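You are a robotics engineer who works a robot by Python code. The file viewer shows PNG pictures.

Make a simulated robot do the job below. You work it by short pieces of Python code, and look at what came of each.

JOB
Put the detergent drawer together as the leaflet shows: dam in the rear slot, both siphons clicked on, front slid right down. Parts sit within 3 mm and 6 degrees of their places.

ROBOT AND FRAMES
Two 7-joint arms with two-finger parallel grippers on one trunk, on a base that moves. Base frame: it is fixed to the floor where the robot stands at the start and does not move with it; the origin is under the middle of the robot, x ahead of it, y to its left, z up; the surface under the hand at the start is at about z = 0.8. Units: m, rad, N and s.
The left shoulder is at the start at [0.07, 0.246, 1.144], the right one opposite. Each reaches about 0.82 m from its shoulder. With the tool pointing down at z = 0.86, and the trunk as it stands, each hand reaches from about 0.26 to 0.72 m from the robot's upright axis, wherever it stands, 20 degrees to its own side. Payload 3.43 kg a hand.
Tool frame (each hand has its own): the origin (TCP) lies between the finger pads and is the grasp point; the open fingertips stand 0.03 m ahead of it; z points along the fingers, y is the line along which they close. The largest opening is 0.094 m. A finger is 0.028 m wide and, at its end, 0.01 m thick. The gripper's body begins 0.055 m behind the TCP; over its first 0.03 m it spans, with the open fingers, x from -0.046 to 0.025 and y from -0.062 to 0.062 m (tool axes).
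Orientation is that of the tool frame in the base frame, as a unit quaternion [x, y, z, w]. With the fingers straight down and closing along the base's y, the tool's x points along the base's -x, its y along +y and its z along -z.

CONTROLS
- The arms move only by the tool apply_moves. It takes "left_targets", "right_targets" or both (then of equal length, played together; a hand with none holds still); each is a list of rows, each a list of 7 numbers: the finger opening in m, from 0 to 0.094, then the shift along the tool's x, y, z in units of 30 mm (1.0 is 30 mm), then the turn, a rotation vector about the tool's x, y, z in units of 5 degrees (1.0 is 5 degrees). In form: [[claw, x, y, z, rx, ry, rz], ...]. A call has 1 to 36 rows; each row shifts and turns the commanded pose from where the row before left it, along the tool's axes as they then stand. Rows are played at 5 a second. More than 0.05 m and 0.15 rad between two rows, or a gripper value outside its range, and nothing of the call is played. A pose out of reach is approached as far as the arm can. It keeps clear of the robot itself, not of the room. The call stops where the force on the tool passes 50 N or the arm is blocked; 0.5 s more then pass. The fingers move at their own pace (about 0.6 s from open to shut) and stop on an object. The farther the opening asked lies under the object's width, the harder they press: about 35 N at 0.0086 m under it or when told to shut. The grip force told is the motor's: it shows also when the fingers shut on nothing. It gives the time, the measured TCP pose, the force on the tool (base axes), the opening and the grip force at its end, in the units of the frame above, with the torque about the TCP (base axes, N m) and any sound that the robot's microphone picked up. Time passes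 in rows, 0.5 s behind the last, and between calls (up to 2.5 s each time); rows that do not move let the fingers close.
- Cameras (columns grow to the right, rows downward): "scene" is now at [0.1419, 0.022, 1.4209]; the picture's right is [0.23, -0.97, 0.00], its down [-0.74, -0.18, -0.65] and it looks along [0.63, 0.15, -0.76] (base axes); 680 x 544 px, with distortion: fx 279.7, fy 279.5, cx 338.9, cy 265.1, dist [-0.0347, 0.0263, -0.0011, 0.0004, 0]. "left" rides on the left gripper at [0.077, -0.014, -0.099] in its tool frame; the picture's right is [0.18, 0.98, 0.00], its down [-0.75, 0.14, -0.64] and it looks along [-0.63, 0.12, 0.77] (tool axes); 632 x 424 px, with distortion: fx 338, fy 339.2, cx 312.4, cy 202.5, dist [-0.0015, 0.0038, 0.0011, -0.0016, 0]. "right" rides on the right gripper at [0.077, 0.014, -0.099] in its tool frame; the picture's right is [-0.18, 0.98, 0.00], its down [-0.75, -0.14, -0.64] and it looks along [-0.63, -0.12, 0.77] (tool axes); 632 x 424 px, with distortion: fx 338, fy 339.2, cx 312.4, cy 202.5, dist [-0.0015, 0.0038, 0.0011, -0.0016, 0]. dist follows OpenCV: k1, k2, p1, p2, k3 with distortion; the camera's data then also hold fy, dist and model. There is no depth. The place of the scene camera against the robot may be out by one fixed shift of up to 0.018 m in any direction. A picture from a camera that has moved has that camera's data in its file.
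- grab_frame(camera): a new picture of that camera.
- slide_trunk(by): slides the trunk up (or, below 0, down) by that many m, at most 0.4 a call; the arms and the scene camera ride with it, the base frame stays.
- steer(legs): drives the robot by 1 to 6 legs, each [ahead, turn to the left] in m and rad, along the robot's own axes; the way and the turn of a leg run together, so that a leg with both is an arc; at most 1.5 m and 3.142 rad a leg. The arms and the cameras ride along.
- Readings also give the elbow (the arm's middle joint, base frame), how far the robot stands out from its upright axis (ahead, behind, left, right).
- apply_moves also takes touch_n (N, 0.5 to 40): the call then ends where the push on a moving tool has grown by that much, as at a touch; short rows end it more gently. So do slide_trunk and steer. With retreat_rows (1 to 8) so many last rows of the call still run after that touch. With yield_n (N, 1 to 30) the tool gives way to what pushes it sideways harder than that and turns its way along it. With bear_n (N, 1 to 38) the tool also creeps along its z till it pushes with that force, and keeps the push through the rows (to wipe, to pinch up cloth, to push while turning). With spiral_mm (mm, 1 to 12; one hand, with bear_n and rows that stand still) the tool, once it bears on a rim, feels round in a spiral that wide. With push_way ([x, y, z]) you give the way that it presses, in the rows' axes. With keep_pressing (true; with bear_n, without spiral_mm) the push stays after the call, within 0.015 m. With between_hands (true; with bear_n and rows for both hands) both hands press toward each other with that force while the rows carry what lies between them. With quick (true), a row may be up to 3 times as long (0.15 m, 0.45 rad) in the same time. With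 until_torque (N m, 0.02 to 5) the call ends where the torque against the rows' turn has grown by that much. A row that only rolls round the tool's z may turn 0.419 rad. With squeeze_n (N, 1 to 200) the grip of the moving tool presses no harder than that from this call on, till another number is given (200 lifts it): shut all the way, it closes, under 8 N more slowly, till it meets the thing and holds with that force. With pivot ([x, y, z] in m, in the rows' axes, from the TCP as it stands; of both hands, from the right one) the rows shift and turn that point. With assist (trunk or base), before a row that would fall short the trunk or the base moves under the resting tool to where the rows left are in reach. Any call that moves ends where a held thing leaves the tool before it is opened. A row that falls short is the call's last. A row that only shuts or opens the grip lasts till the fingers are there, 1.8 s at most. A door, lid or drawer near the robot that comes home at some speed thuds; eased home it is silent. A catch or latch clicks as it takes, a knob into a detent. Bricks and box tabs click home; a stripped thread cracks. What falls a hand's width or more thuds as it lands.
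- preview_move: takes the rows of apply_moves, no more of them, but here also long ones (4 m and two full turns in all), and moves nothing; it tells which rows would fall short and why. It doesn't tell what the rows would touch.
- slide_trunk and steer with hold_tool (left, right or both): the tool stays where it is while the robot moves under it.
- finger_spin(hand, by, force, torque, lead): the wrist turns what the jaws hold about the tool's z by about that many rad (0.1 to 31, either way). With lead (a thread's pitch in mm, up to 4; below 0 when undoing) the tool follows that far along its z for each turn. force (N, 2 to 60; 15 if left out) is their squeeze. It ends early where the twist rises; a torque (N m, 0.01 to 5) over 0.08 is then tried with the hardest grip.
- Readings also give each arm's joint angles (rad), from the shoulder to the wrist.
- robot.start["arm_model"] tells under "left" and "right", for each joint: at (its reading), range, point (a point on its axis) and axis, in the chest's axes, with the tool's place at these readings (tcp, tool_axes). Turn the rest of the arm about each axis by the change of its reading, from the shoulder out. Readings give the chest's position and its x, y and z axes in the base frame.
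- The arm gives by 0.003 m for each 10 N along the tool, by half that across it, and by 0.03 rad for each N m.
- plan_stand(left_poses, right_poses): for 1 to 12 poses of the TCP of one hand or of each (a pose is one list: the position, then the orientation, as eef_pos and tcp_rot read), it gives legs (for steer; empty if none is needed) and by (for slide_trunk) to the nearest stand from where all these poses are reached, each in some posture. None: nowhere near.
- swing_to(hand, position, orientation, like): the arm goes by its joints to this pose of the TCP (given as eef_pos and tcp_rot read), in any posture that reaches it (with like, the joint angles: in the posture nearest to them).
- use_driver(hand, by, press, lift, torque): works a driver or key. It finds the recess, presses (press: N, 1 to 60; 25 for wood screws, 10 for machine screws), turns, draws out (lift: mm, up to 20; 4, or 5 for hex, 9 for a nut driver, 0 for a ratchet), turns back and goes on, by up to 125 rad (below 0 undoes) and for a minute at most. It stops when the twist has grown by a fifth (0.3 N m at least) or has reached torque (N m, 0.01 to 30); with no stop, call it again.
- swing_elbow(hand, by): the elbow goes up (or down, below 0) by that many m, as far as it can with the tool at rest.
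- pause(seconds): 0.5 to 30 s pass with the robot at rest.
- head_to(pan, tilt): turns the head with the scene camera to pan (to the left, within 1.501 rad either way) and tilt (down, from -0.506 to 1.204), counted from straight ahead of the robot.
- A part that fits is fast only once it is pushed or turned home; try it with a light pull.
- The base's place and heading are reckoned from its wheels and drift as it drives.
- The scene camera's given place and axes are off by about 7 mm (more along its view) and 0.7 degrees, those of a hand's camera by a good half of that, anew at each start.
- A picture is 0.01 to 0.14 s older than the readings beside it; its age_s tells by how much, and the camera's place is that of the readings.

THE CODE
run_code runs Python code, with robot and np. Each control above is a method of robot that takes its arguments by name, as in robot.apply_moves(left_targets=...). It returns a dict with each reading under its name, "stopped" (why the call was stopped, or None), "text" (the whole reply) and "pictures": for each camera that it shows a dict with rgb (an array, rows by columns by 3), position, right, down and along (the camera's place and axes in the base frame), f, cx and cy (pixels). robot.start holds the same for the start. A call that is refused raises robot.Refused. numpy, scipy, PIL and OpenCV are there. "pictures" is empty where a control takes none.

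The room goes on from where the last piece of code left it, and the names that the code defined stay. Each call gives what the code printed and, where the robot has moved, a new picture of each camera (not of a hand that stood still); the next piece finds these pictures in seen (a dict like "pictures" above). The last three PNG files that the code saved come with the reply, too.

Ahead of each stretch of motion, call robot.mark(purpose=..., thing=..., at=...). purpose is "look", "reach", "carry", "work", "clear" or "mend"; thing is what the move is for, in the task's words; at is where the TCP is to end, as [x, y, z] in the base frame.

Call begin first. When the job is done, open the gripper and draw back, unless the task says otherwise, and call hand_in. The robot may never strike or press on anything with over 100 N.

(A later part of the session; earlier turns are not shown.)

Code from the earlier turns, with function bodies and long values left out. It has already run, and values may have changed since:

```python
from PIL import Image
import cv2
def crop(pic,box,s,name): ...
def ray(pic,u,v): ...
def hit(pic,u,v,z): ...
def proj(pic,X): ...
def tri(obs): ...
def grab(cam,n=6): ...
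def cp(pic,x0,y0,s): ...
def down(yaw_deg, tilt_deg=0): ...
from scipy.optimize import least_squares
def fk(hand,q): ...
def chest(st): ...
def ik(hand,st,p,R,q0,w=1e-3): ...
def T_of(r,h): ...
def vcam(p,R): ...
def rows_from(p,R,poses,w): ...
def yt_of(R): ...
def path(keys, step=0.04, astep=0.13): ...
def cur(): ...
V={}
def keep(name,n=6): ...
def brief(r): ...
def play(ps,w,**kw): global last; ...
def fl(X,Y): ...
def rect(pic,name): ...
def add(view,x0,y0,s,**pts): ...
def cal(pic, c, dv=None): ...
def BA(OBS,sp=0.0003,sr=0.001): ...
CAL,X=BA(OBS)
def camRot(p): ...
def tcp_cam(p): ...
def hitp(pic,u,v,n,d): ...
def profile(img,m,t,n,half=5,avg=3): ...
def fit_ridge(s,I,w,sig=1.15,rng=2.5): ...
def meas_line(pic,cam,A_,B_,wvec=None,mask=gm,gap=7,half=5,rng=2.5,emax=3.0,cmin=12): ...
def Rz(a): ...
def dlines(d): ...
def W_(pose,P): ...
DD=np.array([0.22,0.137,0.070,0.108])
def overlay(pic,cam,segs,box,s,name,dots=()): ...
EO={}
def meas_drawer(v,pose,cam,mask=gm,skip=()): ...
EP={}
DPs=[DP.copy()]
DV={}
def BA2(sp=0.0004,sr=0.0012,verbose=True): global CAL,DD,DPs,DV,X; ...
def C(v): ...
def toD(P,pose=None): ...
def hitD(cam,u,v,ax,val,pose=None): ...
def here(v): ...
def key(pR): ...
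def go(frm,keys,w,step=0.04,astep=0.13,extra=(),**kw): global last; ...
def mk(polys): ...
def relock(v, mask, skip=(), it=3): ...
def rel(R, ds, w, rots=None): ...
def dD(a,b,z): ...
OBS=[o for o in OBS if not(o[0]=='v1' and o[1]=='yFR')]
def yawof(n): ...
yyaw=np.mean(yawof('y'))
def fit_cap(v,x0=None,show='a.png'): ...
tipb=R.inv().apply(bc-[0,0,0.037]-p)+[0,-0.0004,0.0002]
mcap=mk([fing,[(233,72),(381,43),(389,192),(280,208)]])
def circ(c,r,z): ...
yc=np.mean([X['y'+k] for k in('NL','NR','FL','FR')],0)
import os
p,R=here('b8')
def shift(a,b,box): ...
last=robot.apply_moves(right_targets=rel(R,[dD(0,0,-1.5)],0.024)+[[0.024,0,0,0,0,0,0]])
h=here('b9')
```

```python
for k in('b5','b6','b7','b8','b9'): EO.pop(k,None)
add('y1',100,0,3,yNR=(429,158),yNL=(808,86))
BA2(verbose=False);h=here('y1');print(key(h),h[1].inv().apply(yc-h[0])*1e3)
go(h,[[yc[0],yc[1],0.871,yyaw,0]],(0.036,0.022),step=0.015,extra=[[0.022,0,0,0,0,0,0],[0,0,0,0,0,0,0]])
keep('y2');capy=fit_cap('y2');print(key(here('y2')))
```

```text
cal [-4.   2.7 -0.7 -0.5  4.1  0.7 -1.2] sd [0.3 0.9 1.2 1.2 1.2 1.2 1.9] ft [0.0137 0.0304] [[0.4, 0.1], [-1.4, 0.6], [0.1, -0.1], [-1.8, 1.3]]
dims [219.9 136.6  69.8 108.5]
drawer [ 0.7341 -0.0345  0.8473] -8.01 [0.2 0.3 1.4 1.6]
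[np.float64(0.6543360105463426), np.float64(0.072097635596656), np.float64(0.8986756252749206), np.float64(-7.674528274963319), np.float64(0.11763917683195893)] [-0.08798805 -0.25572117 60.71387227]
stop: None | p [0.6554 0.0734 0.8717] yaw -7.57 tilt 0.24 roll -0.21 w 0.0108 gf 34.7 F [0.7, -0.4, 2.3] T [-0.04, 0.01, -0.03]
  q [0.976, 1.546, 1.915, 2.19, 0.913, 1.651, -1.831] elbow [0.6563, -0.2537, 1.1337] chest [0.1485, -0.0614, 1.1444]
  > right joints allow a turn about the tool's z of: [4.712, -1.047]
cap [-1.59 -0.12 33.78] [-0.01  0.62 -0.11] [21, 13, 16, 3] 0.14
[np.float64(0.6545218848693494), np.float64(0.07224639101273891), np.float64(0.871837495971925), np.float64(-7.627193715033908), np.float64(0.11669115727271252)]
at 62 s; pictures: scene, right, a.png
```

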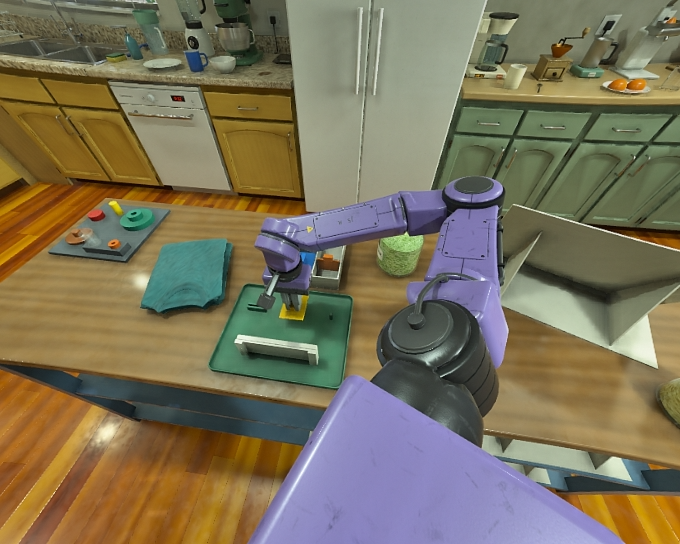

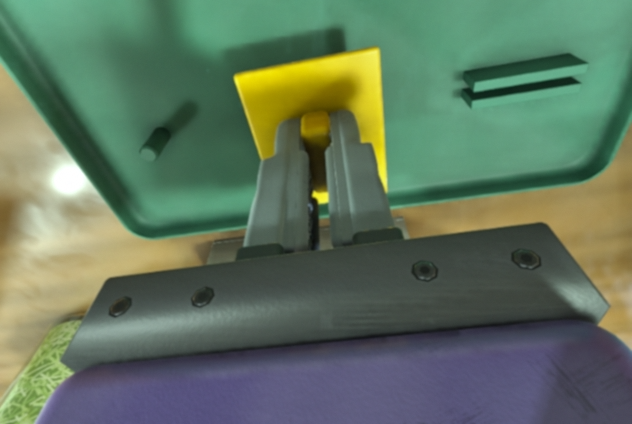

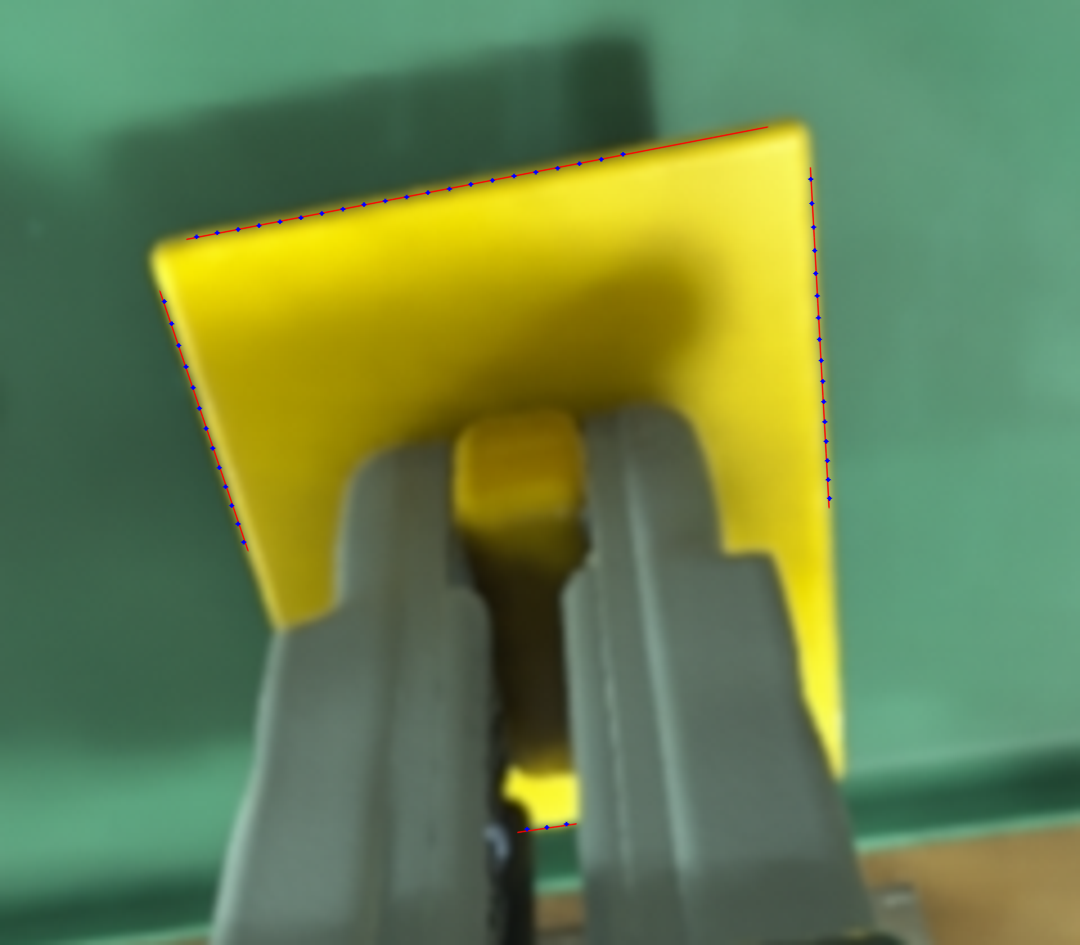

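```python
tipy=np.array([-0.0006,0.0,0.0713])
h=here('y2');p=h[0];yw=np.degrees(DPs[-1][3])
pf=W_(DPs[-1],(0.1636-0.0006,0.1033,0));zh=DPs[-1][2]+tipy[2]-0.004
robot.mark(purpose="carry",thing="yellow siphon",at=[pf[0],pf[1],0.872])
go(h,[[p[0],p[1],0.905,yw,0],[p[0]+0.05,p[1]-0.005,0.942,yw,0],[pf[0]-0.05,pf[1]+0.006,0.942,yw,0],[pf[0],pf[1],zh,yw,0]],0.0,step=0.03)
keep('y3');crop(V['y3'],(60,0,520,270),3,'b.png');print(pf,key(here('y3')))
relock('y3',mcap);p,R=here('y3');print(key((p,R)),'tip',toD(p+R.apply(tipy))*1e3);fit_cap('y3')
```

```text
stop: None | p [0.9091 0.0464 0.9156] yaw -8.15 tilt 0.21 roll 0.24 w 0.0108 gf 34.6 F [0.4, 0.4, -0.3] T [-0.04, 0.02, -0.04]
  q [1.073, 1.323, 2.093, 1.229, 0.84, 1.897, -2.717] elbow [0.6758, -0.1983, 1.1114] chest [0.1486, -0.0614, 1.1443]
  > right joints allow a turn about the tool's z of: [5.76, -0.175]
[0.90990786 0.04511583 0.84731558] [np.float64(0.9090687097759397), np.float64(0.0446272872922584), np.float64(0.9158520675510217), np.float64(-8.20401560179822), np.float64(0.15619264517800474)]
y3 {'R': 57, 'Lf': 7, 'M': 11, 'N': 0, 'F': 0, 'X': 0} [-0.1 -1.4 -0.6 -0.5  1.8  4.3] rms 0.07
[np.float64(0.9088813610504766), np.float64(0.04345389512309517), np.float64(0.9150941437495593), np.float64(-7.956726802780953), np.float64(0.05858844879052056)] tip [162.88768413 101.74569368  -3.52040692]
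cap [-1.65 -0.27 34.62] [0.1  0.77 0.01] [27, 10, 16, 3] 0.23
at 65 s; pictures: scene, right, b.png, a.png
```

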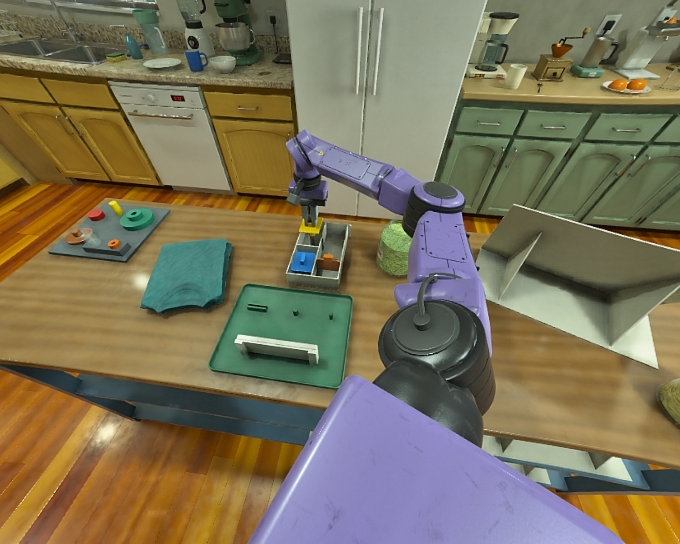

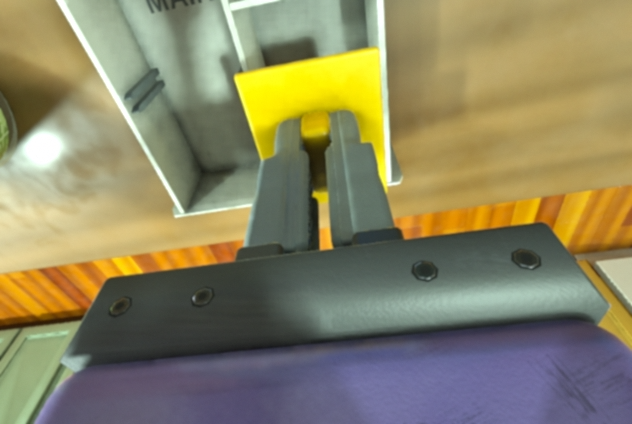

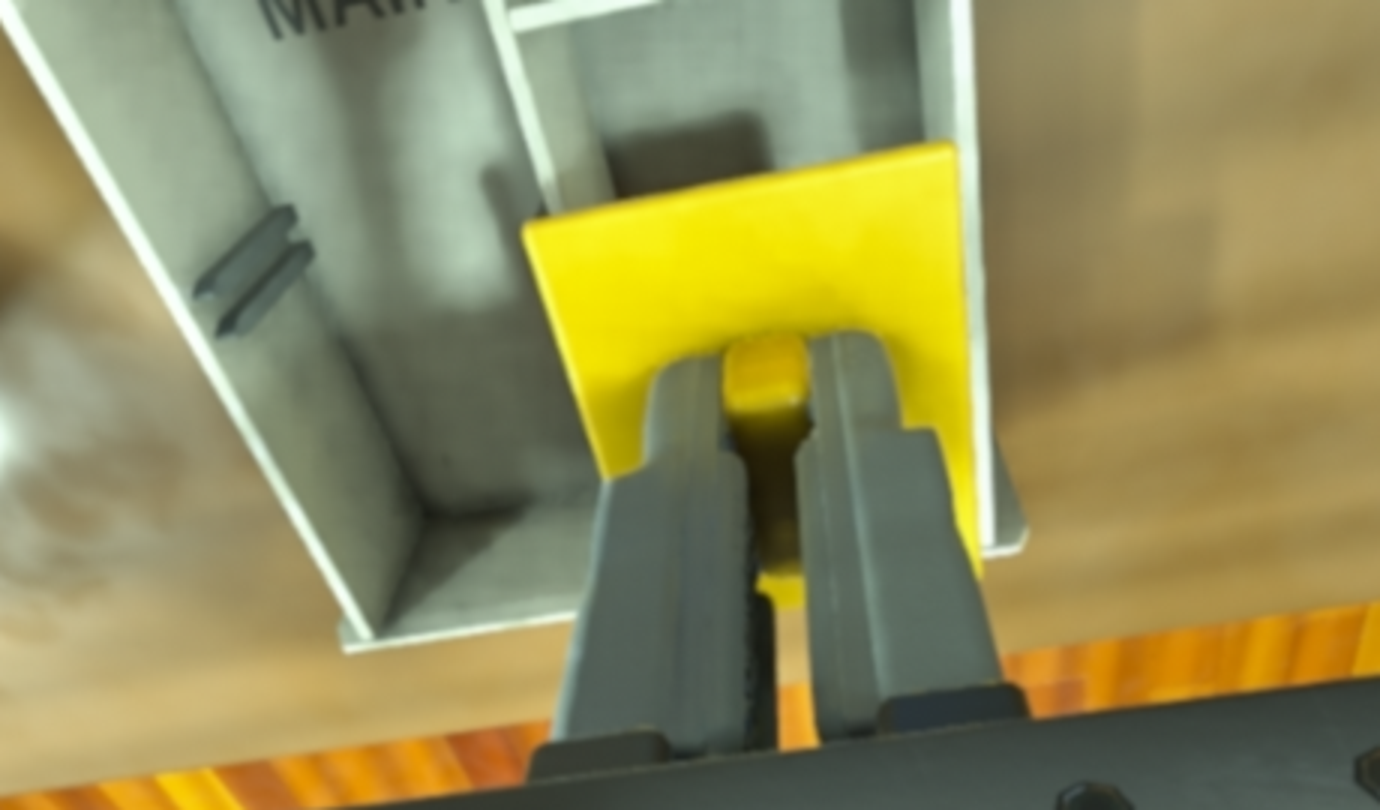

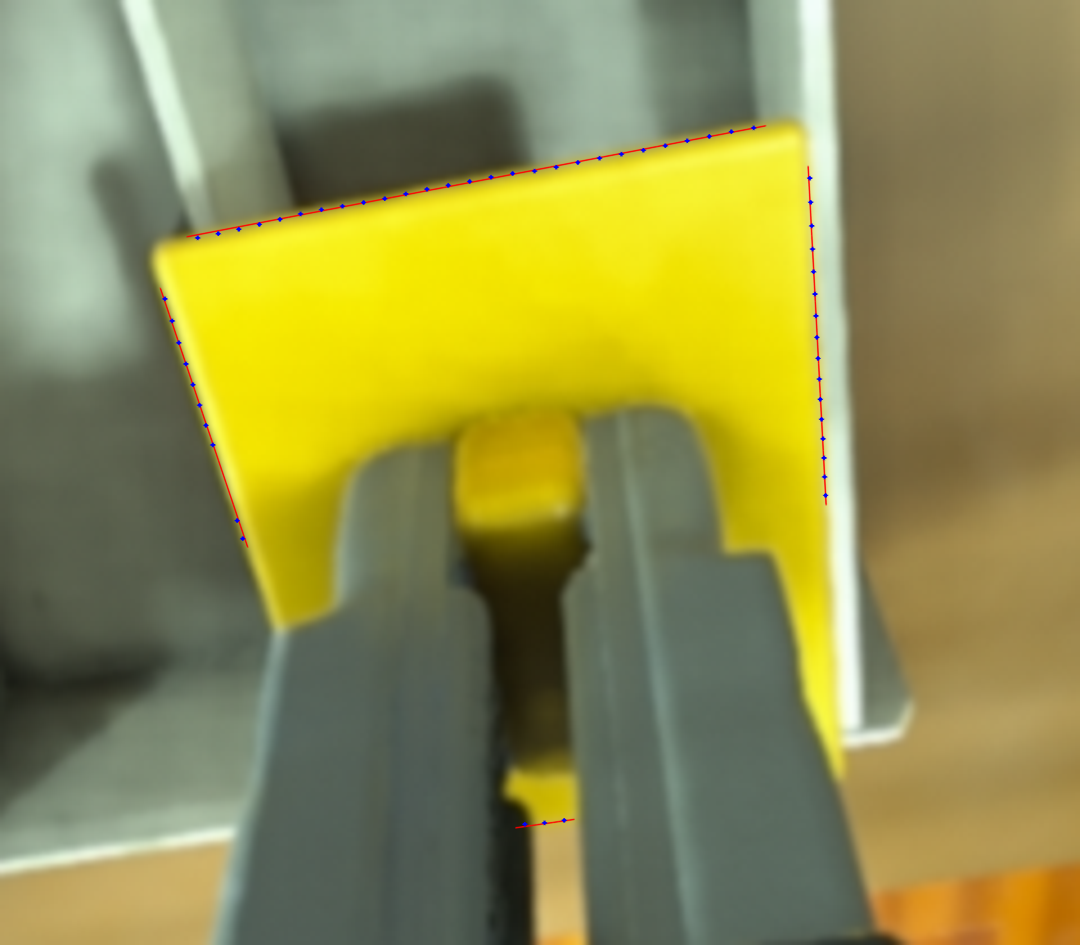

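```python
DPs.append(DPs[0].copy());EP['y3']=1;EP['b9']=1
relock('b9',mcap);relock('y3',mcap)
cam=C('y3');pose=DPs[1];dl=dlines(DD)
ex=[]
for k in('F','X'):
    a,b,ax=dl[k];o=meas_line(V['y3'],cam,W_(pose,a),W_(pose,b),Rz(pose[3])[:,ax]*0.003,mask=mcap,gap=4,half=5,rng=3.5,emax=7);print(k,[(round(x[0],2),round(x[3],1),((x[1]-proj(cam,W_(pose,np.array(a)*(1-x[0])+np.array(b)*x[0]))[0])@x[2]).round(1)) for x in o]);ex+=[(k,)+x for x in o]
EO['y3']+=ex
add('y3',60,0,3,D_XM=(501,24));add('v2',100,0,3,D_XM=(821,371));add('v1',150,0,4.4,D_XM=(805,699));add('v9',120,0,2.7,D_XM=(834,113))
BA2();print(X['D_XM'],X['D_pF'],X['D_pFb'])
p,R=here('y3');print(key((p,R)),'tip',toD(p+R.apply(tipy))*1e3)
segs=[W_(DPs[-1],[a,b]) for a,b,_ in dlines(DD).values()]
overlay(V['y3'],C('y3'),segs,(100,0,420,230),4.2,'b.png',[x[2] for x in EO['y3']])
```

```text
b9 {'R': 17, 'Lf': 12, 'M': 10, 'N': 40, 'F': 0, 'X': 0} [-0.1 -1.4 -0.2 -1.8  1.   2. ] rms 0.11
y3 {'R': 57, 'Lf': 7, 'M': 11, 'N': 0, 'F': 0, 'X': 0} [-0.1 -1.4 -0.6 -0.6  1.8  4.3] rms 0.08
F [(np.float64(0.01), np.float64(4.4), np.float64(0.7)), (np.float64(0.03), np.float64(4.4), np.float64(0.7)), (np.float64(0.05), np.float64(4.4), np.float64(0.7)), (np.float64(0.08), np.float64(4.1), np.float64(0.6)), (np.float64(0.1), np.float64(3.6), np.float64(0.6)), (np.float64(0.12), np.float64(3.8), np.float64(0.5)), (np.float64(0.14), np.float64(4.0), np.float64(0.5)), (np.float64(0.16), np.float64(3.8), np.float64(0.5)), (np.float64(0.18), np.float64(3.6), np.float64(0.5)), (np.float64(0.21), np.float64(3.4), np.float64(0.6)), (np.float64(0.23), np.float64(3.6), np.float64(0.6)), (np.float64(0.25), np.float64(3.9), np.float64(0.6))]
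X []
cal [-4.1  2.6 -0.8 -0.3  4.6 -0.  -1.1] sd [0.3 0.9 1.2 1.  1.2 1.2 1.8] ft [0.0137 0.0306] [[0.3, 0.0], [-1.7, 0.8], [0.1, -0.0], [-2.1, 1.5]]
dims [219.9 136.7  69.8 108.6]
drawer [ 0.7341 -0.0344  0.8472] -7.97 [0.2 0.3 1.5 1.5]
drawer [ 0.7344 -0.0331  0.8472] -8.09 [0.4 0.4 1.5 1.8]
  b1 [-0.2  0.3 -0.5  0.1  0.3 -0. ] 
  b2 [ 0.1  0.4 -0.3  0.2  0.1  0.1] 
  b4 [ 0.1 -0.   0.7 -0.3 -0.4 -0.6] 0.14
  b9 [ 0.3 -0.1 -0.1 -0.3  0.   0.3] 0.13
  r4 [ 0.3 -0.1  0.1 -0.1 -0.5  0.5] 0.09
  v1 [-0.4  0.2 -0.1  0.2  0.6  0.9] 0.13
  v2 [ 0.8  0.6  0.1 -0.1 -0.5  0. ] 0.12
  v3 [ 0.4 -0.8  0.8 -0.9 -0.8 -0.6] 0.14
  v4 [ 0.  -0.5  0.3 -0.4 -0.  -0.2] 0.02
  v6 [ 0.1 -0.4 -0.2  0.1  0.3  0.6] 0.1
  v9 [-0.2  0.6 -0.3  0.2 -0.1 -0.6] 0.14
  y1 [-1.4  0.3 -0.   0.2  0.5  0. ] 
  y3 [-0.3 -0.1 -0.5  0.1  0.7  0.9] 0.12
[(('b1', 'yFR'), array([-0.9,  0.9])), (('v1', 'bFR'), array([-0.7,  0.2])), (('v1', 'D_NR'), array([0.2, 0.8])), (('v2', 'D_NR'), array([-0.2,  0.9])), (('v2', 'D_XM'), array([0.2, 0.8]))]
[0.10795204 0.07090127 0.0028539 ] [ 0.16238766  0.10414361 -0.01275177] [ 0.16347491  0.10384387 -0.04407757]
[np.float64(0.9087230453736858), np.float64(0.044639734183451824), np.float64(0.9152595072308521), np.float64(-8.154946419284009), np.float64(0.11584183256501221)] tip [162.43599784 101.74366878  -3.25936327]
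at 65 s; pictures: b.png
```

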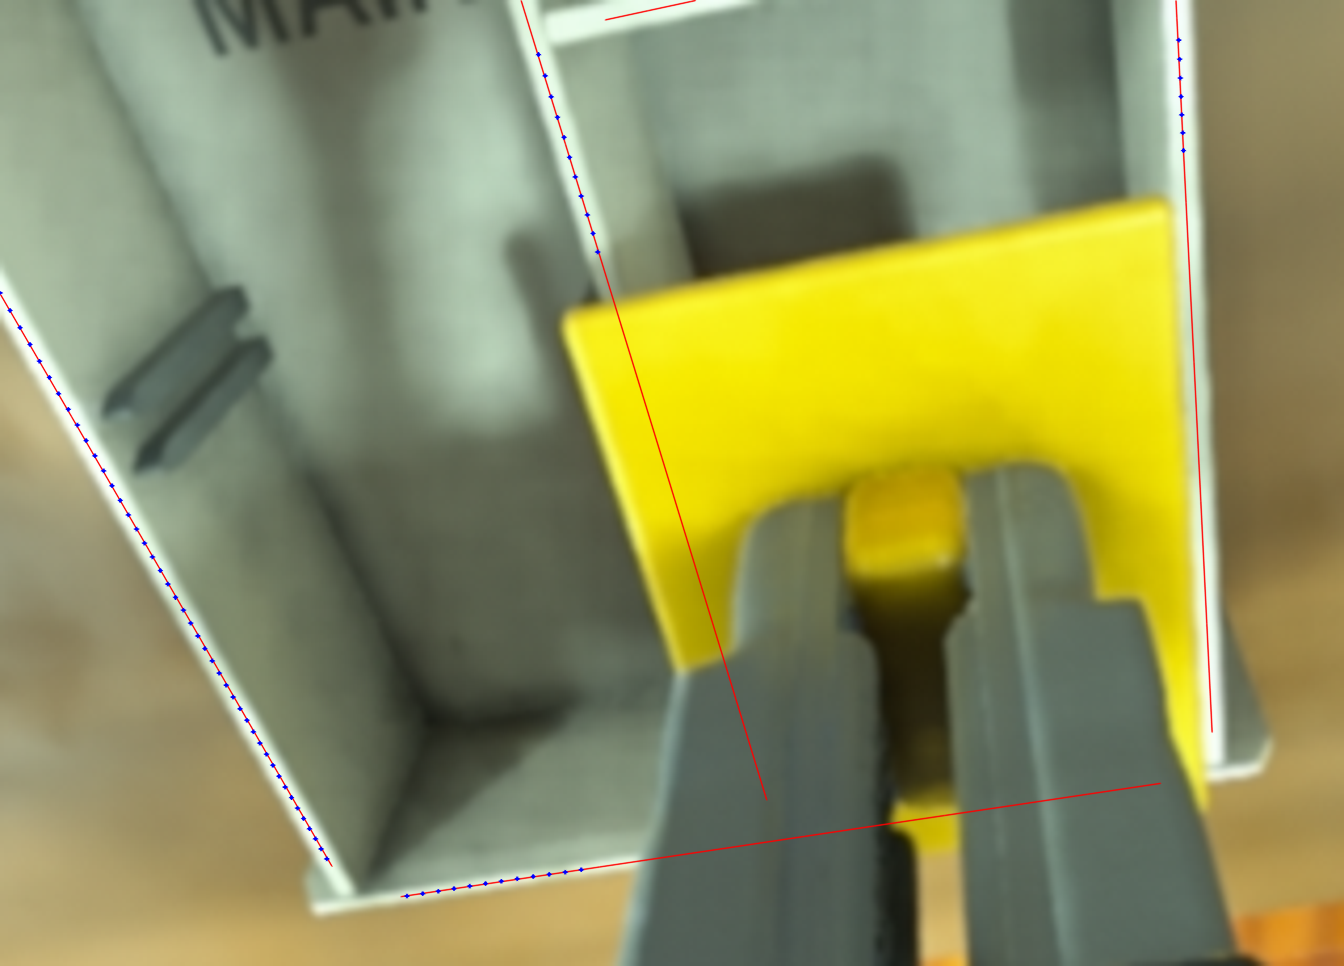

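```python
OBS=[o for o in OBS if o[1] not in('D_XM','D_NL','D_NR')]
FH=0.0
g=V['y3']['rgb'].astype(float).mean(2)
for u in(236,242,248): print(u,g[:14,u].round())
crop(V['v2'],(480,0,560,140),7,'a.png');crop(V['v6'],(540,0,632,140),7,'b.png')
A_=np.hstack([np.array(Image.open('a.png')),np.array(Image.open('b.png'))]);Image.fromarray(A_).save('a.png')
crop(V['y3'],(160,180,230,230),10,'b.png');crop(V['y3'],(360,140,430,190),10,'c.png')
A_=np.hstack([np.array(Image.open('b.png')),np.array(Image.open('c.png'))]);Image.fromarray(A_).save('b.png');os.remove('c.png')
```

```text
236 [133. 168. 213. 236. 240. 241. 240. 240. 233. 204. 166. 146. 146. 147.]
242 [185. 219. 236. 239. 239. 238. 236. 222. 188. 159. 153. 153. 154. 156.]
248 [234. 236. 237. 237. 236. 233. 211. 175. 148. 144. 144. 145. 145. 146.]
at 65 s; pictures: a.png, b.png
```

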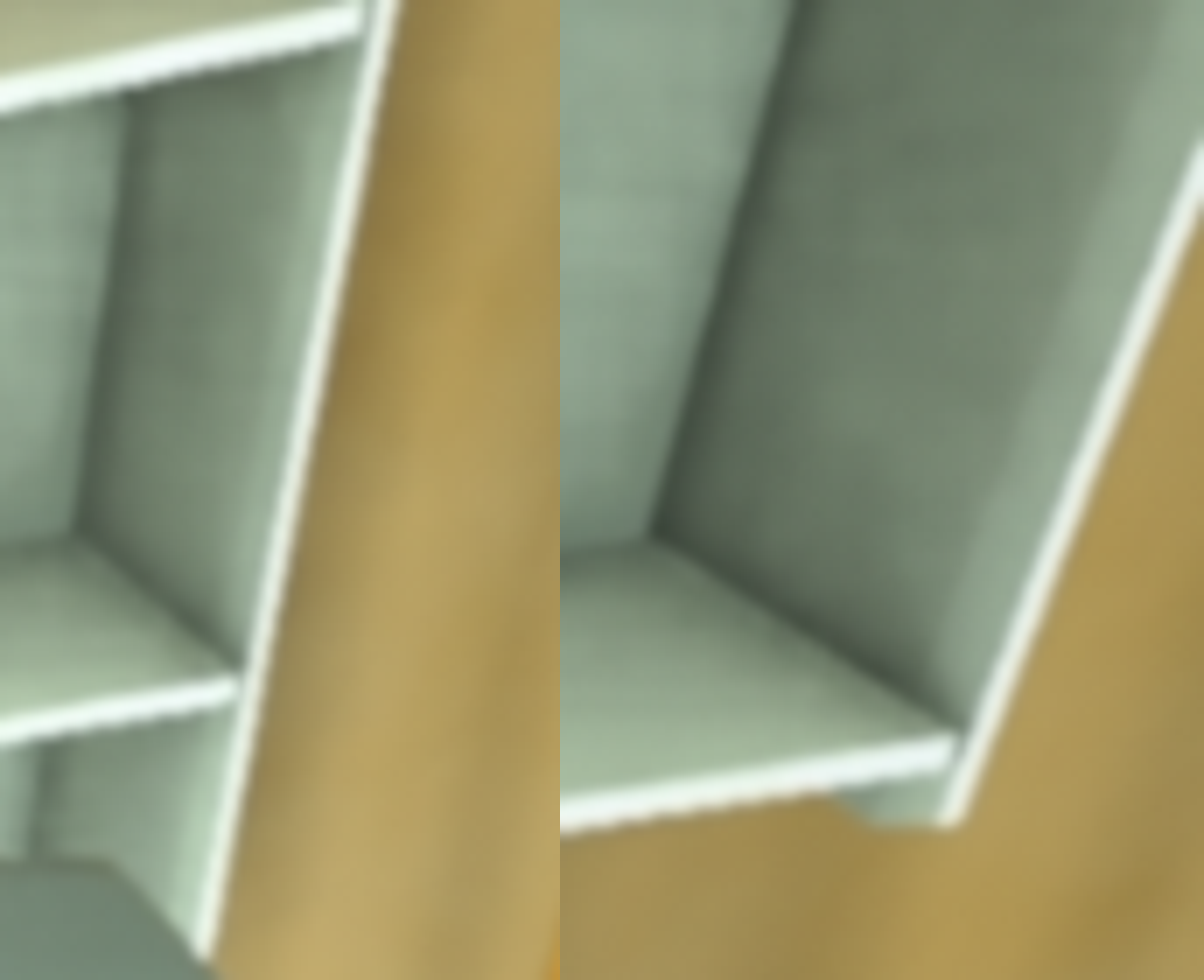

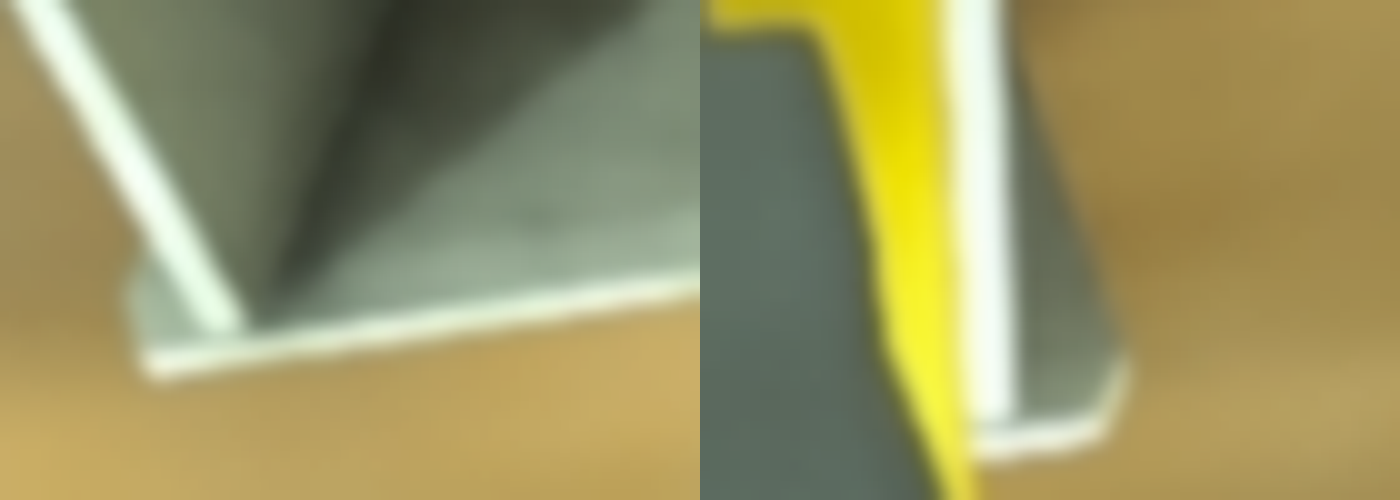

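```python
a,b,_=dlines(DD)['X'];cam=C('y3')
for u,v in((236,5.3),(242,3.9),(248,2.6)):
    P_=hitD(cam,u,v,2,0.0);t=(P_[1]-a[1])/(b[1]-a[1]);nn=np.array([0.21,0.978])
    EO['y3']+=[('X',t,np.array([u,v]),nn,1.0)]*3
BA2();print(X['D_pF'],X['D_pFb'],X['D_pN'])
p,R=here('y3');print(key((p,R)),'tip',toD(p+R.apply(tipy))*1e3)
f=cp(C('y3'),100,0,4.2);print([hitD(*f(*c),2,-0.003)*1e3 for c in((113,414),(147,470))])
```

```text
cal [-4.1  2.7 -0.6 -0.1  4.4  0.4 -1.7] sd [0.3 0.9 1.2 1.  1.2 1.2 1.8] ft [0.0137 0.0304] [[0.4, 0.1], [-1.4, 0.6], [0.1, -0.1], [-1.8, 1.3]]
dims [220.  136.7  69.8 108.6]
drawer [ 0.7341 -0.0345  0.8473] -7.99 [0.2 0.3 1.4 1.5]
drawer [ 0.7342 -0.0328  0.8474] -8.17 [0.4 0.4 1.4 1.8]
  b1 [-0.3  0.2 -0.4  0.1  0.7 -0. ] 
  b2 [ 0.   0.2 -0.2  0.2  0.3  0.4] 
  b4 [ 0.  -0.   0.6 -0.7 -0.7 -1.2] 0.11
  b9 [ 0.2  0.1 -0.  -0.2 -0.  -0.6] 0.12
  r4 [ 0.3 -0.2  0.1 -0.2 -0.9  0.8] 0.08
  v1 [-0.3  0.  -0.  -0.1  1.   1.6] 0.12
  v2 [ 0.6  0.5  0.2 -0.1 -1.4  0.3] 0.11
  v3 [ 0.4 -0.6  0.5 -2.1 -1.5 -0.8] 0.11
  v4 [ 0.1 -0.5  0.2 -1.1 -0.2 -0.2] 0.02
  v6 [ 0.2 -0.5 -0.2  0.   0.1  0.9] 0.1
  v9 [-0.1  0.5 -0.2  0.4  0.1 -0.6] 0.14
  y1 [-1.4  0.3  0.   0.3  1.1  0.1] 
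  y3 [-0.2 -0.1 -0.5  0.4  1.2  0.8] 0.08
[(('b1', 'yFR'), array([-1.,  1.])), (('v1', 'D_pNb'), array([0. , 0.7]))]
[ 0.16316564  0.1034395  -0.01482131] [ 0.16440075  0.10309416 -0.04665035] [ 0.0538438   0.10312408 -0.01556252]
[np.float64(0.9088172508646466), np.float64(0.044620054779591294), np.float64(0.9152694094491548), np.float64(-8.160083121491853), np.float64(0.08743265558051155)] tip [162.50348552 101.76618593  -3.38244586]
[array([139.53413196,   3.27180736,  -3.        ]), array([147.18642525,   3.61319122,  -3.        ])]
at 65 s; pictures: none, as the robot has not moved
```

```python
def relock2(v,mask,ep,skip=(),emax=6):
    EP[v]=ep;d=np.zeros(6);pose=DPs[ep];dl=dlines(DD)
    for i in range(4):
        cam=cal(V[v],CAL,d);o=[]
        for k,(a,b,ax) in dl.items():
            if k in skip: continue
            o+=[(k,)+x for x in meas_line(V[v],cam,W_(pose,a),W_(pose,b),Rz(pose[3])[:,ax]*0.003,mask=mask,gap=5,rng=5 if i==0 else 2.5,half=8 if i==0 else 5,emax=emax+2 if i==0 else emax)]
        Pw=W_(pose,[np.array(dl[x[0]][0])*(1-x[1])+np.array(dl[x[0]][1])*x[1] for x in o])
        g=lambda d:np.r_[np.sum((proj(cal(V[v],CAL,d),Pw)-[x[2] for x in o])*[x[3] for x in o],1)/0.5,d/([0.001]*3+[0.002]*3)]
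        s=least_squares(g,d,x_scale=1e-3,loss='cauchy' if i else 'soft_l1');d=s.x
    kk=np.abs(s.fun[:-6])<1.6
    EO[v]=[x for x,k_ in zip(o,kk) if k_];DV[v]=d
    print(v,{k:sum(1 for x in EO[v] if x[0]==k) for k in dl},(d*1e3).round(1),'rms',(np.std(s.fun[:-6][kk])*0.5).round(2))
last=robot.apply_moves(right_targets=rel(R,[dD(1.0,1.3,-4),dD(0,0,-4)],0.0));brief(last)
keep('y4');relock2('y4',mcap,1);p,R=here('y4');t=toD(p+R.apply(tipy))*1e3;print('tip',t)
e=np.array([163.6,103.25])-t[:2]
if np.abs(e).max()<2:
    robot.mark(purpose="work",thing="yellow siphon",at=[pf[0],pf[1],0.872])
    last=robot.apply_moves(right_targets=rel(R,[dD(e[0],e[1],-2),dD(0,0,-2),dD(0,0,-3),dD(0,0,-3)]+[dD(0,0,-5)]*4+[dD(0,0,-2)]*5,0.0),touch_n=10);brief(last)
    keep('y5');relock2('y5',mcap,1);p,R=here('y5');print('tip',toD(p+R.apply(tipy))*1e3)
```

```text
stop: None | p [0.9099 0.0469 0.9079] yaw -8.15 tilt 0.21 roll 0.24 w 0.0108 gf 35.4 F [0.0, 1.4, -0.2] T [0.02, -0.02, -0.01]
  q [1.065, 1.307, 2.087, 1.21, 0.846, 1.876, -2.712] elbow [0.6773, -0.1925, 1.1092] chest [0.1487, -0.0613, 1.1443]
  > right joints allow a turn about the tool's z of: [5.76, -0.349]
y4 {'R': 88, 'Lf': 10, 'M': 16, 'N': 0, 'F': 11, 'X': 0} [-0.5 -0.4  0.6  0.2  1.1  0.9] rms 0.06
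tip [164.62554196 103.78389448 -11.71107845]
stop: None | p [0.9097 0.0467 0.8727] yaw -8.26 tilt 0.21 roll 0.25 w 0.0108 gf 35.0 F [2.3, 0.1, 9.2] T [-0.08, 0.08, -0.03]
  q [1.004, 1.29, 2.072, 1.183, 0.906, 1.765, -2.667] elbow [0.6749, -0.1919, 1.0973] chest [0.1469, -0.0614, 1.1449]
  > right joints allow a turn about the tool's z of: [5.76, -0.349]
  > heard: snap
y5 {'R': 96, 'Lf': 72, 'M': 58, 'N': 0, 'F': 0, 'X': 20} [0.9 0.6 0.2 0.1 0.5 0.1] rms 0.12
tip [163.22069359 103.34322096 -46.47778653]
at 69 s; pictures: scene, right
```

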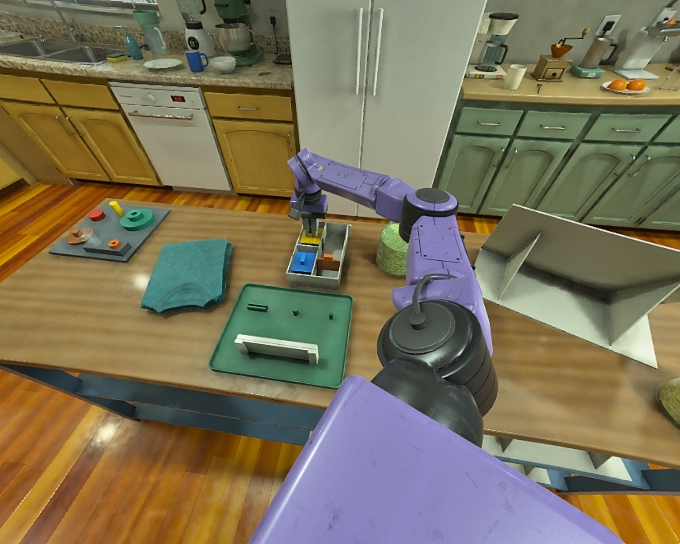

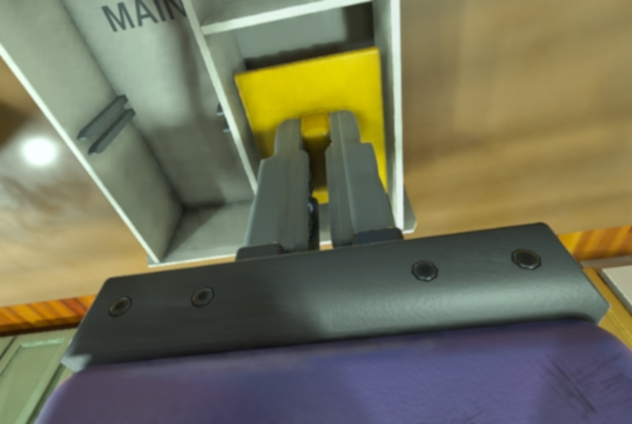

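```python
last=robot.apply_moves(right_targets=rel(R,[dD(0,0,3.5),dD(0,0,2),dD(0,0,1.7),dD(0,0,0),dD(0,0,0)],0.0));brief(last)
keep('y6');relock2('y6',mcap,1);p,R=here('y6');print('tip',toD(p+R.apply(tipy))*1e3)
for n,b in dict(rib=(70,90,140,160),XM=(190,10,230,50),cap=(230,60,265,95)).items(): print(n,shift(V['y5'],V['y6'],b))
crop(V['v3'],(110,80,270,270),5,'a.png');crop(V['v4'],(20,130,230,290),6,'b.png');crop(V['r4'],(150,0,270,80),10,'c.png')
```

```text
stop: None | p [0.9099 0.0457 0.8741] yaw -8.15 tilt 0.21 roll 0.24 w 0.0108 gf 34.6 F [-0.6, -0.6, -2.4] T [0.02, -0.07, -0.01]
  q [1.007, 1.295, 2.068, 1.194, 0.906, 1.766, -2.662] elbow [0.6725, -0.1951, 1.1019] chest [0.1493, -0.0615, 1.1433]
  > right joints allow a turn about the tool's z of: [5.76, -0.349]
y6 {'R': 96, 'Lf': 72, 'M': 59, 'N': 0, 'F': 0, 'X': 20} [ 0.5  0.2 -0.8 -1.2  4.6 -0.8] rms 0.13
tip [163.23813735 103.34768963 -46.45024646]
rib [ 0.04 -0.33]
XM [-0.07 -0.28]
cap [-0.03 -0.01]
at 70 s; pictures: scene, a.png, b.png, c.png
```

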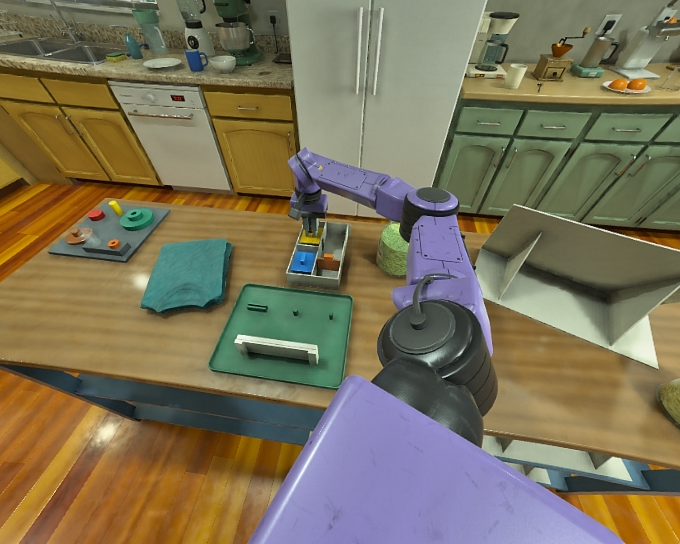

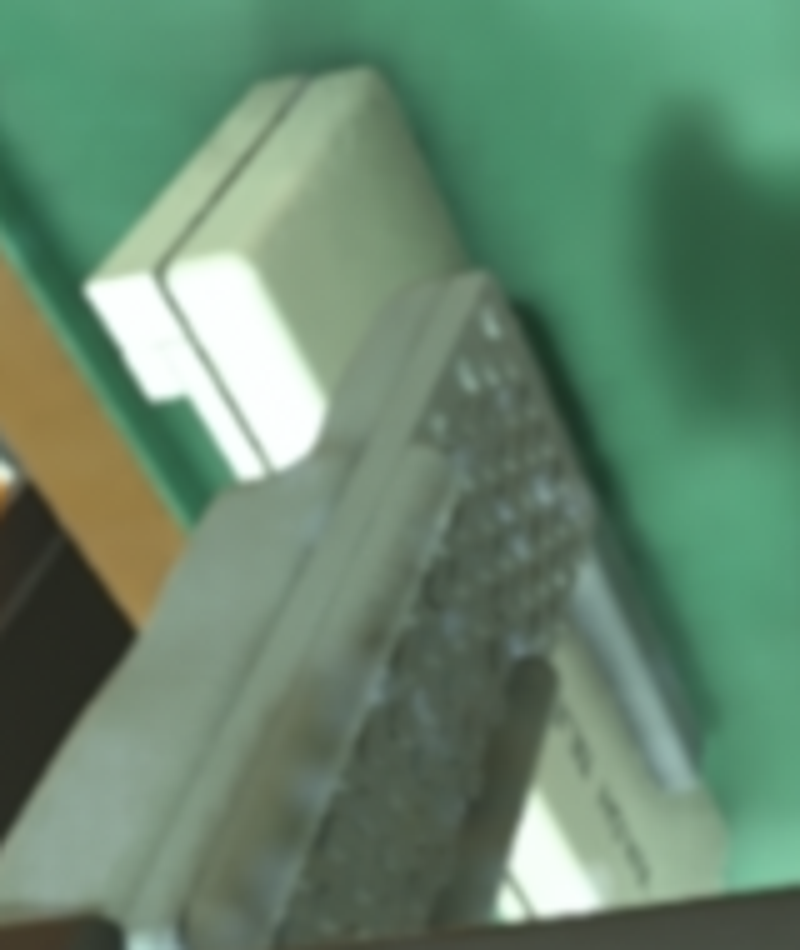

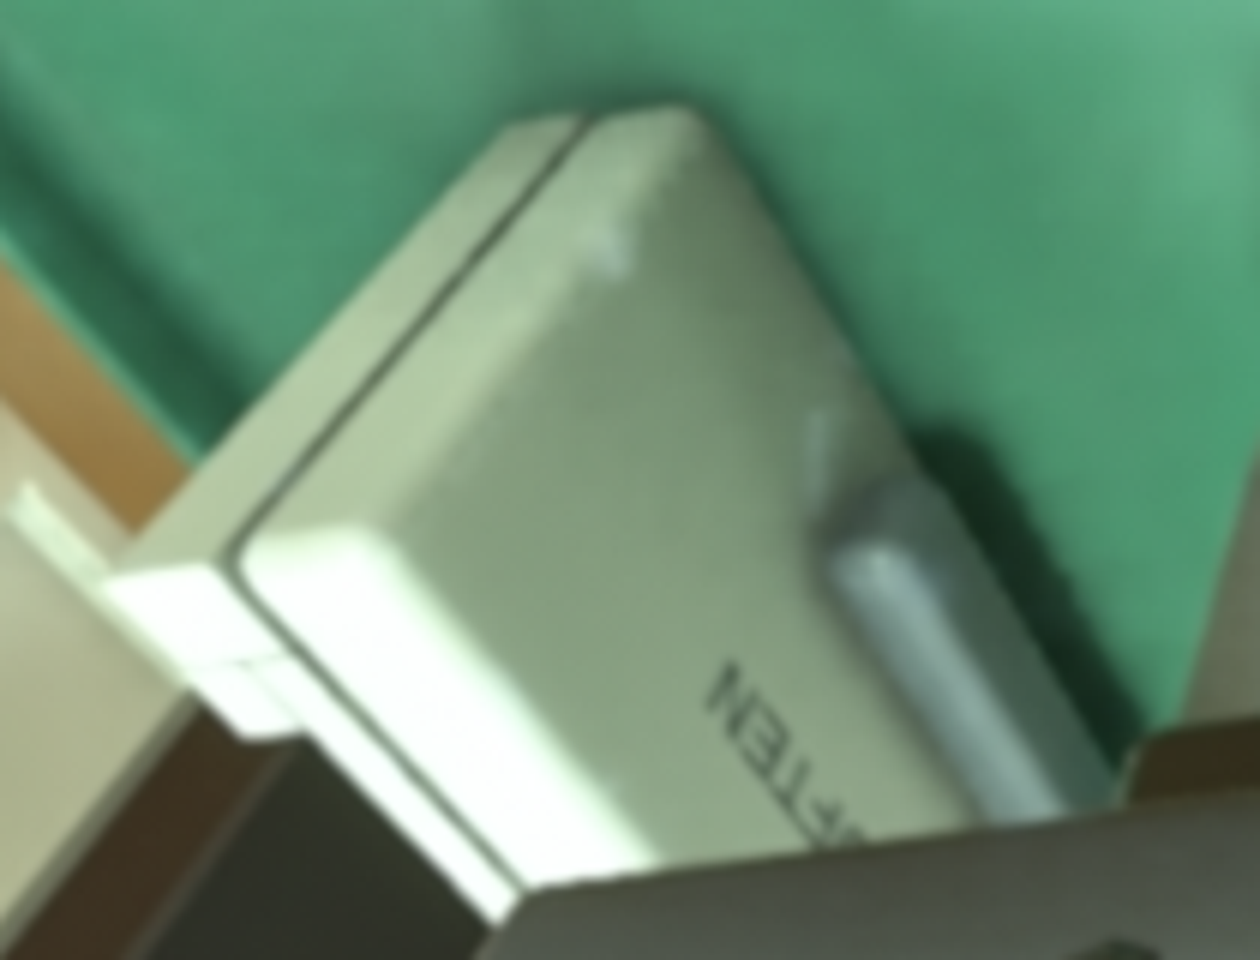

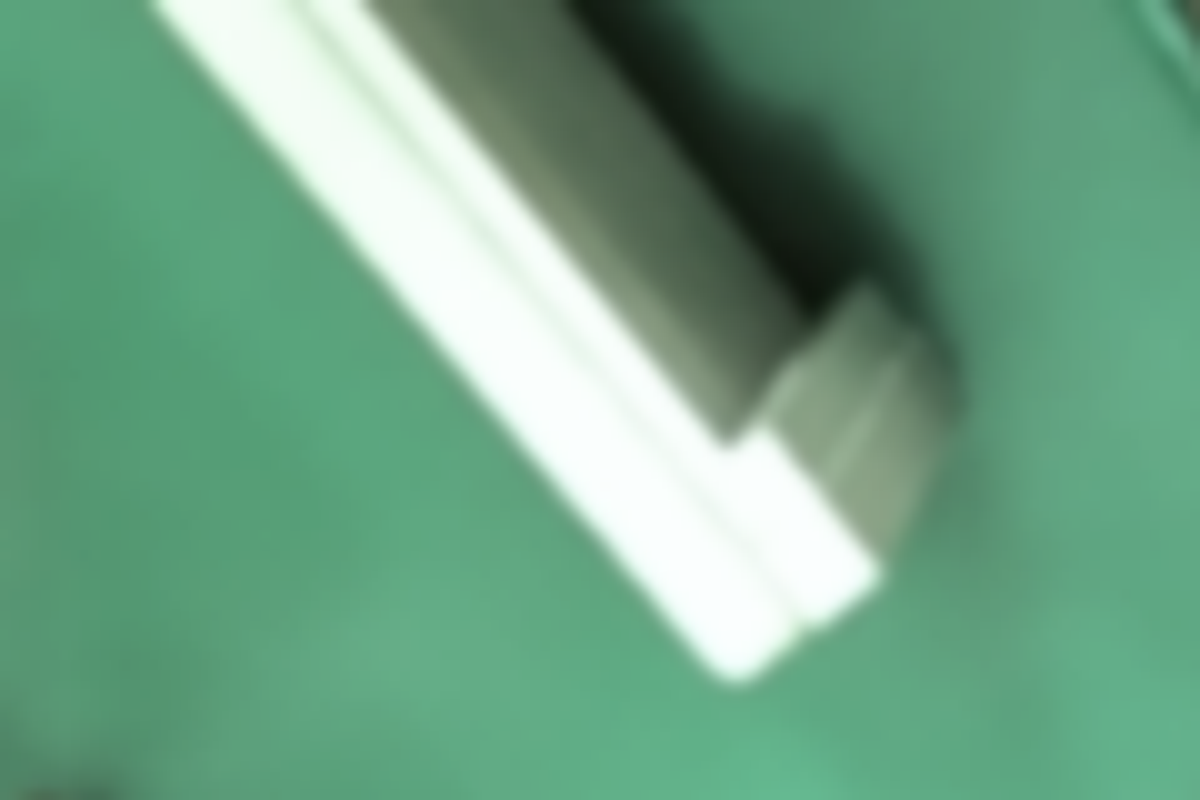

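```python
for k in('y4','y5','y6'): EO.pop(k,None)
OBS=[o for o in OBS if o[1]!='fLN']
add('r4',150,0,10,fLN=(884,577),fLi=(765,424),fLs=(728,448),fLm=(808,630))
add('v3',110,80,5,fLN=(84,284),fLi=(150,404),fLs=(187,395),fLm=(160,270))
add('v4',20,130,6,fLN=(99,579),fLi=(243,742),fLs=(308,733),fLm=(222,562))
BA2(verbose=False)
for k in X:
    if k[0]=='f': print(k,X[k].round(4))
zt=np.mean([X[k][2] for k in('fLN','fLi','fLs','fLm')])
f=cp(C('v2'),0,0,4.4);Rr={k:hit(*f(*c),zt) for k,c in dict(RN=(240,1058),Ri=(186,1002),RF=(322,1040),Rm=(272,1048),m0=(0,768),F0=(0,695)).items()}
e=X['fLm']-Rr['Rm'];fy=np.arctan2(-e[0],e[1]);fc=(X['fLm']+Rr['Rm'])/2;FP=np.r_[fc[:2],zt,fy];print(FP,np.degrees(fy))
for k,v in list(Rr.items())+[(k,X[k]) for k in X if k[0]=='f']: print(k,(toD(v,FP)*1e3).round(1))
f=cp(C('r4'),150,0,10)
for c in((733,692),(152,0),(290,0),(360,0),(825,495)): print('r4',c,(toD(hit(*f(*c),zt),FP)*1e3).round(1))
f=cp(C('v4'),20,130,6)
for c in((385,525),(660,865),(190,668),(245,662)): print('v4',c,(toD(hit(*f(*c),zt),FP)*1e3).round(1))
print('bottom',hitD(*f(507,125),0,toD(X['fLN'],FP)[0],FP)*1e3,hitD(*f(590,113),0,0,FP)*1e3,'handle top',hitD(*f(830,560),0,0.014,FP)*1e3)
f=cp(C('y3'),160,180,10)
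print('flange R top',hitD(*f(145,366),2,0)*1e3,'low',hitD(*f(122,295),0,0.2185)*1e3,'wall end',hitD(*f(232,336),2,0)*1e3)
f=cp(C('y3'),290,140,10)
print('flange L top',hitD(*f(1108,426),2,0)*1e3,'low',hitD(*f(1130,345),0,0.2185)*1e3,hitD(*f(1135,378),0,0.2225)*1e3,'wall end',hitD(*f(990,420),2,0)*1e3,hitD(*f(990,433),2,0)*1e3,hitD(*f(990,461),2,0)*1e3)
f=cp(C('v6'),460,0,7)
print('v6',[hitD(*f(*c),2,0)*1e3 for c in((953,742),(940,824),(964,824),(1102,400),(1127,400))],hitD(*f(875,826),0,0.2185)*1e3)
```

```text
cal [-4.   2.7 -0.6 -0.2  4.3  0.3 -1.7] sd [0.3 0.9 1.2 1.  1.2 1.2 1.8] ft [0.0137 0.0304] [[0.3, 0.1], [-1.4, 0.6], [0.1, -0.1], [-1.8, 1.3]]
dims [220.  136.6  69.8 108.5]
drawer [ 0.7342 -0.0345  0.8474] -7.99 [0.2 0.3 1.4 1.5]
drawer [ 0.7343 -0.0328  0.8474] -8.18 [0.4 0.4 1.4 1.8]
fLN [0.5454 0.1858 0.8637]
fLi [0.5425 0.1689 0.8644]
fLm [0.5552 0.1842 0.8636]
fLs [0.5473 0.1678 0.8638]
[ 0.5426061   0.0976631   0.86385806 -0.14452876] -8.280888020888218
RN [ -9.1 -88.9   0. ]
Ri [ -8.8 -70.9   0. ]
RF [ 12.5 -87.4   0. ]
Rm [ -0.  -87.5   0. ]
m0 [-0.  -8.8  0. ]
F0 [12.6  5.4  0. ]
fLN [-9.9 87.6 -0.2]
fLi [-10.3  70.4   0.5]
fLm [ 0.  87.5 -0.2]
fLs [-5.5 70.1 -0.1]
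r4 (733, 692) [10.4 87.6  0. ]
r4 (152, 0) [11.  13.3  0. ]
r4 (290, 0) [ 0.7 20.2  0. ]
r4 (360, 0) [-4.6 23.7  0. ]
r4 (825, 495) [-10.4  78.7   0. ]
v4 (385, 525) [13.8 88.7  0. ]
v4 (660, 865) [12.9 50.2  0. ]
v4 (190, 668) [-9.4 78.3  0. ]
v4 (245, 662) [-4.9 78.1  0. ]
bottom [ -9.91062931  87.694386   -62.46724592] [ -0.          88.29779024 -60.65471575] handle top [ 14.          49.93692122 -36.55383107]
flange R top [220.03619298  -6.80166642   0.        ] low [218.5         -9.76747601  -6.16040901] wall end [218.60204239   0.05266603   0.        ]
flange L top [219.70714359 143.97639427   0.        ] low [218.5        146.69001257  -6.34388108] [222.5        147.32853317  -8.0624051 ] wall end [217.86528443 136.70814588   0.        ] [218.88348795 136.67023212   0.        ] [221.09791912 136.58781468   0.        ]
v6 [array([217.70233788,  -0.06151863,   0.        ]), array([219.21364035,  -7.6431302 ,   0.        ]), array([221.19998422,  -8.00879365,   0.        ]), array([219.0348489 ,  26.74888328,   0.        ]), array([220.86822517,  26.41051726,   0.        ])] [218.5        -10.58127688  -5.83592155]
at 70 s; pictures: none, as the robot has not moved
```

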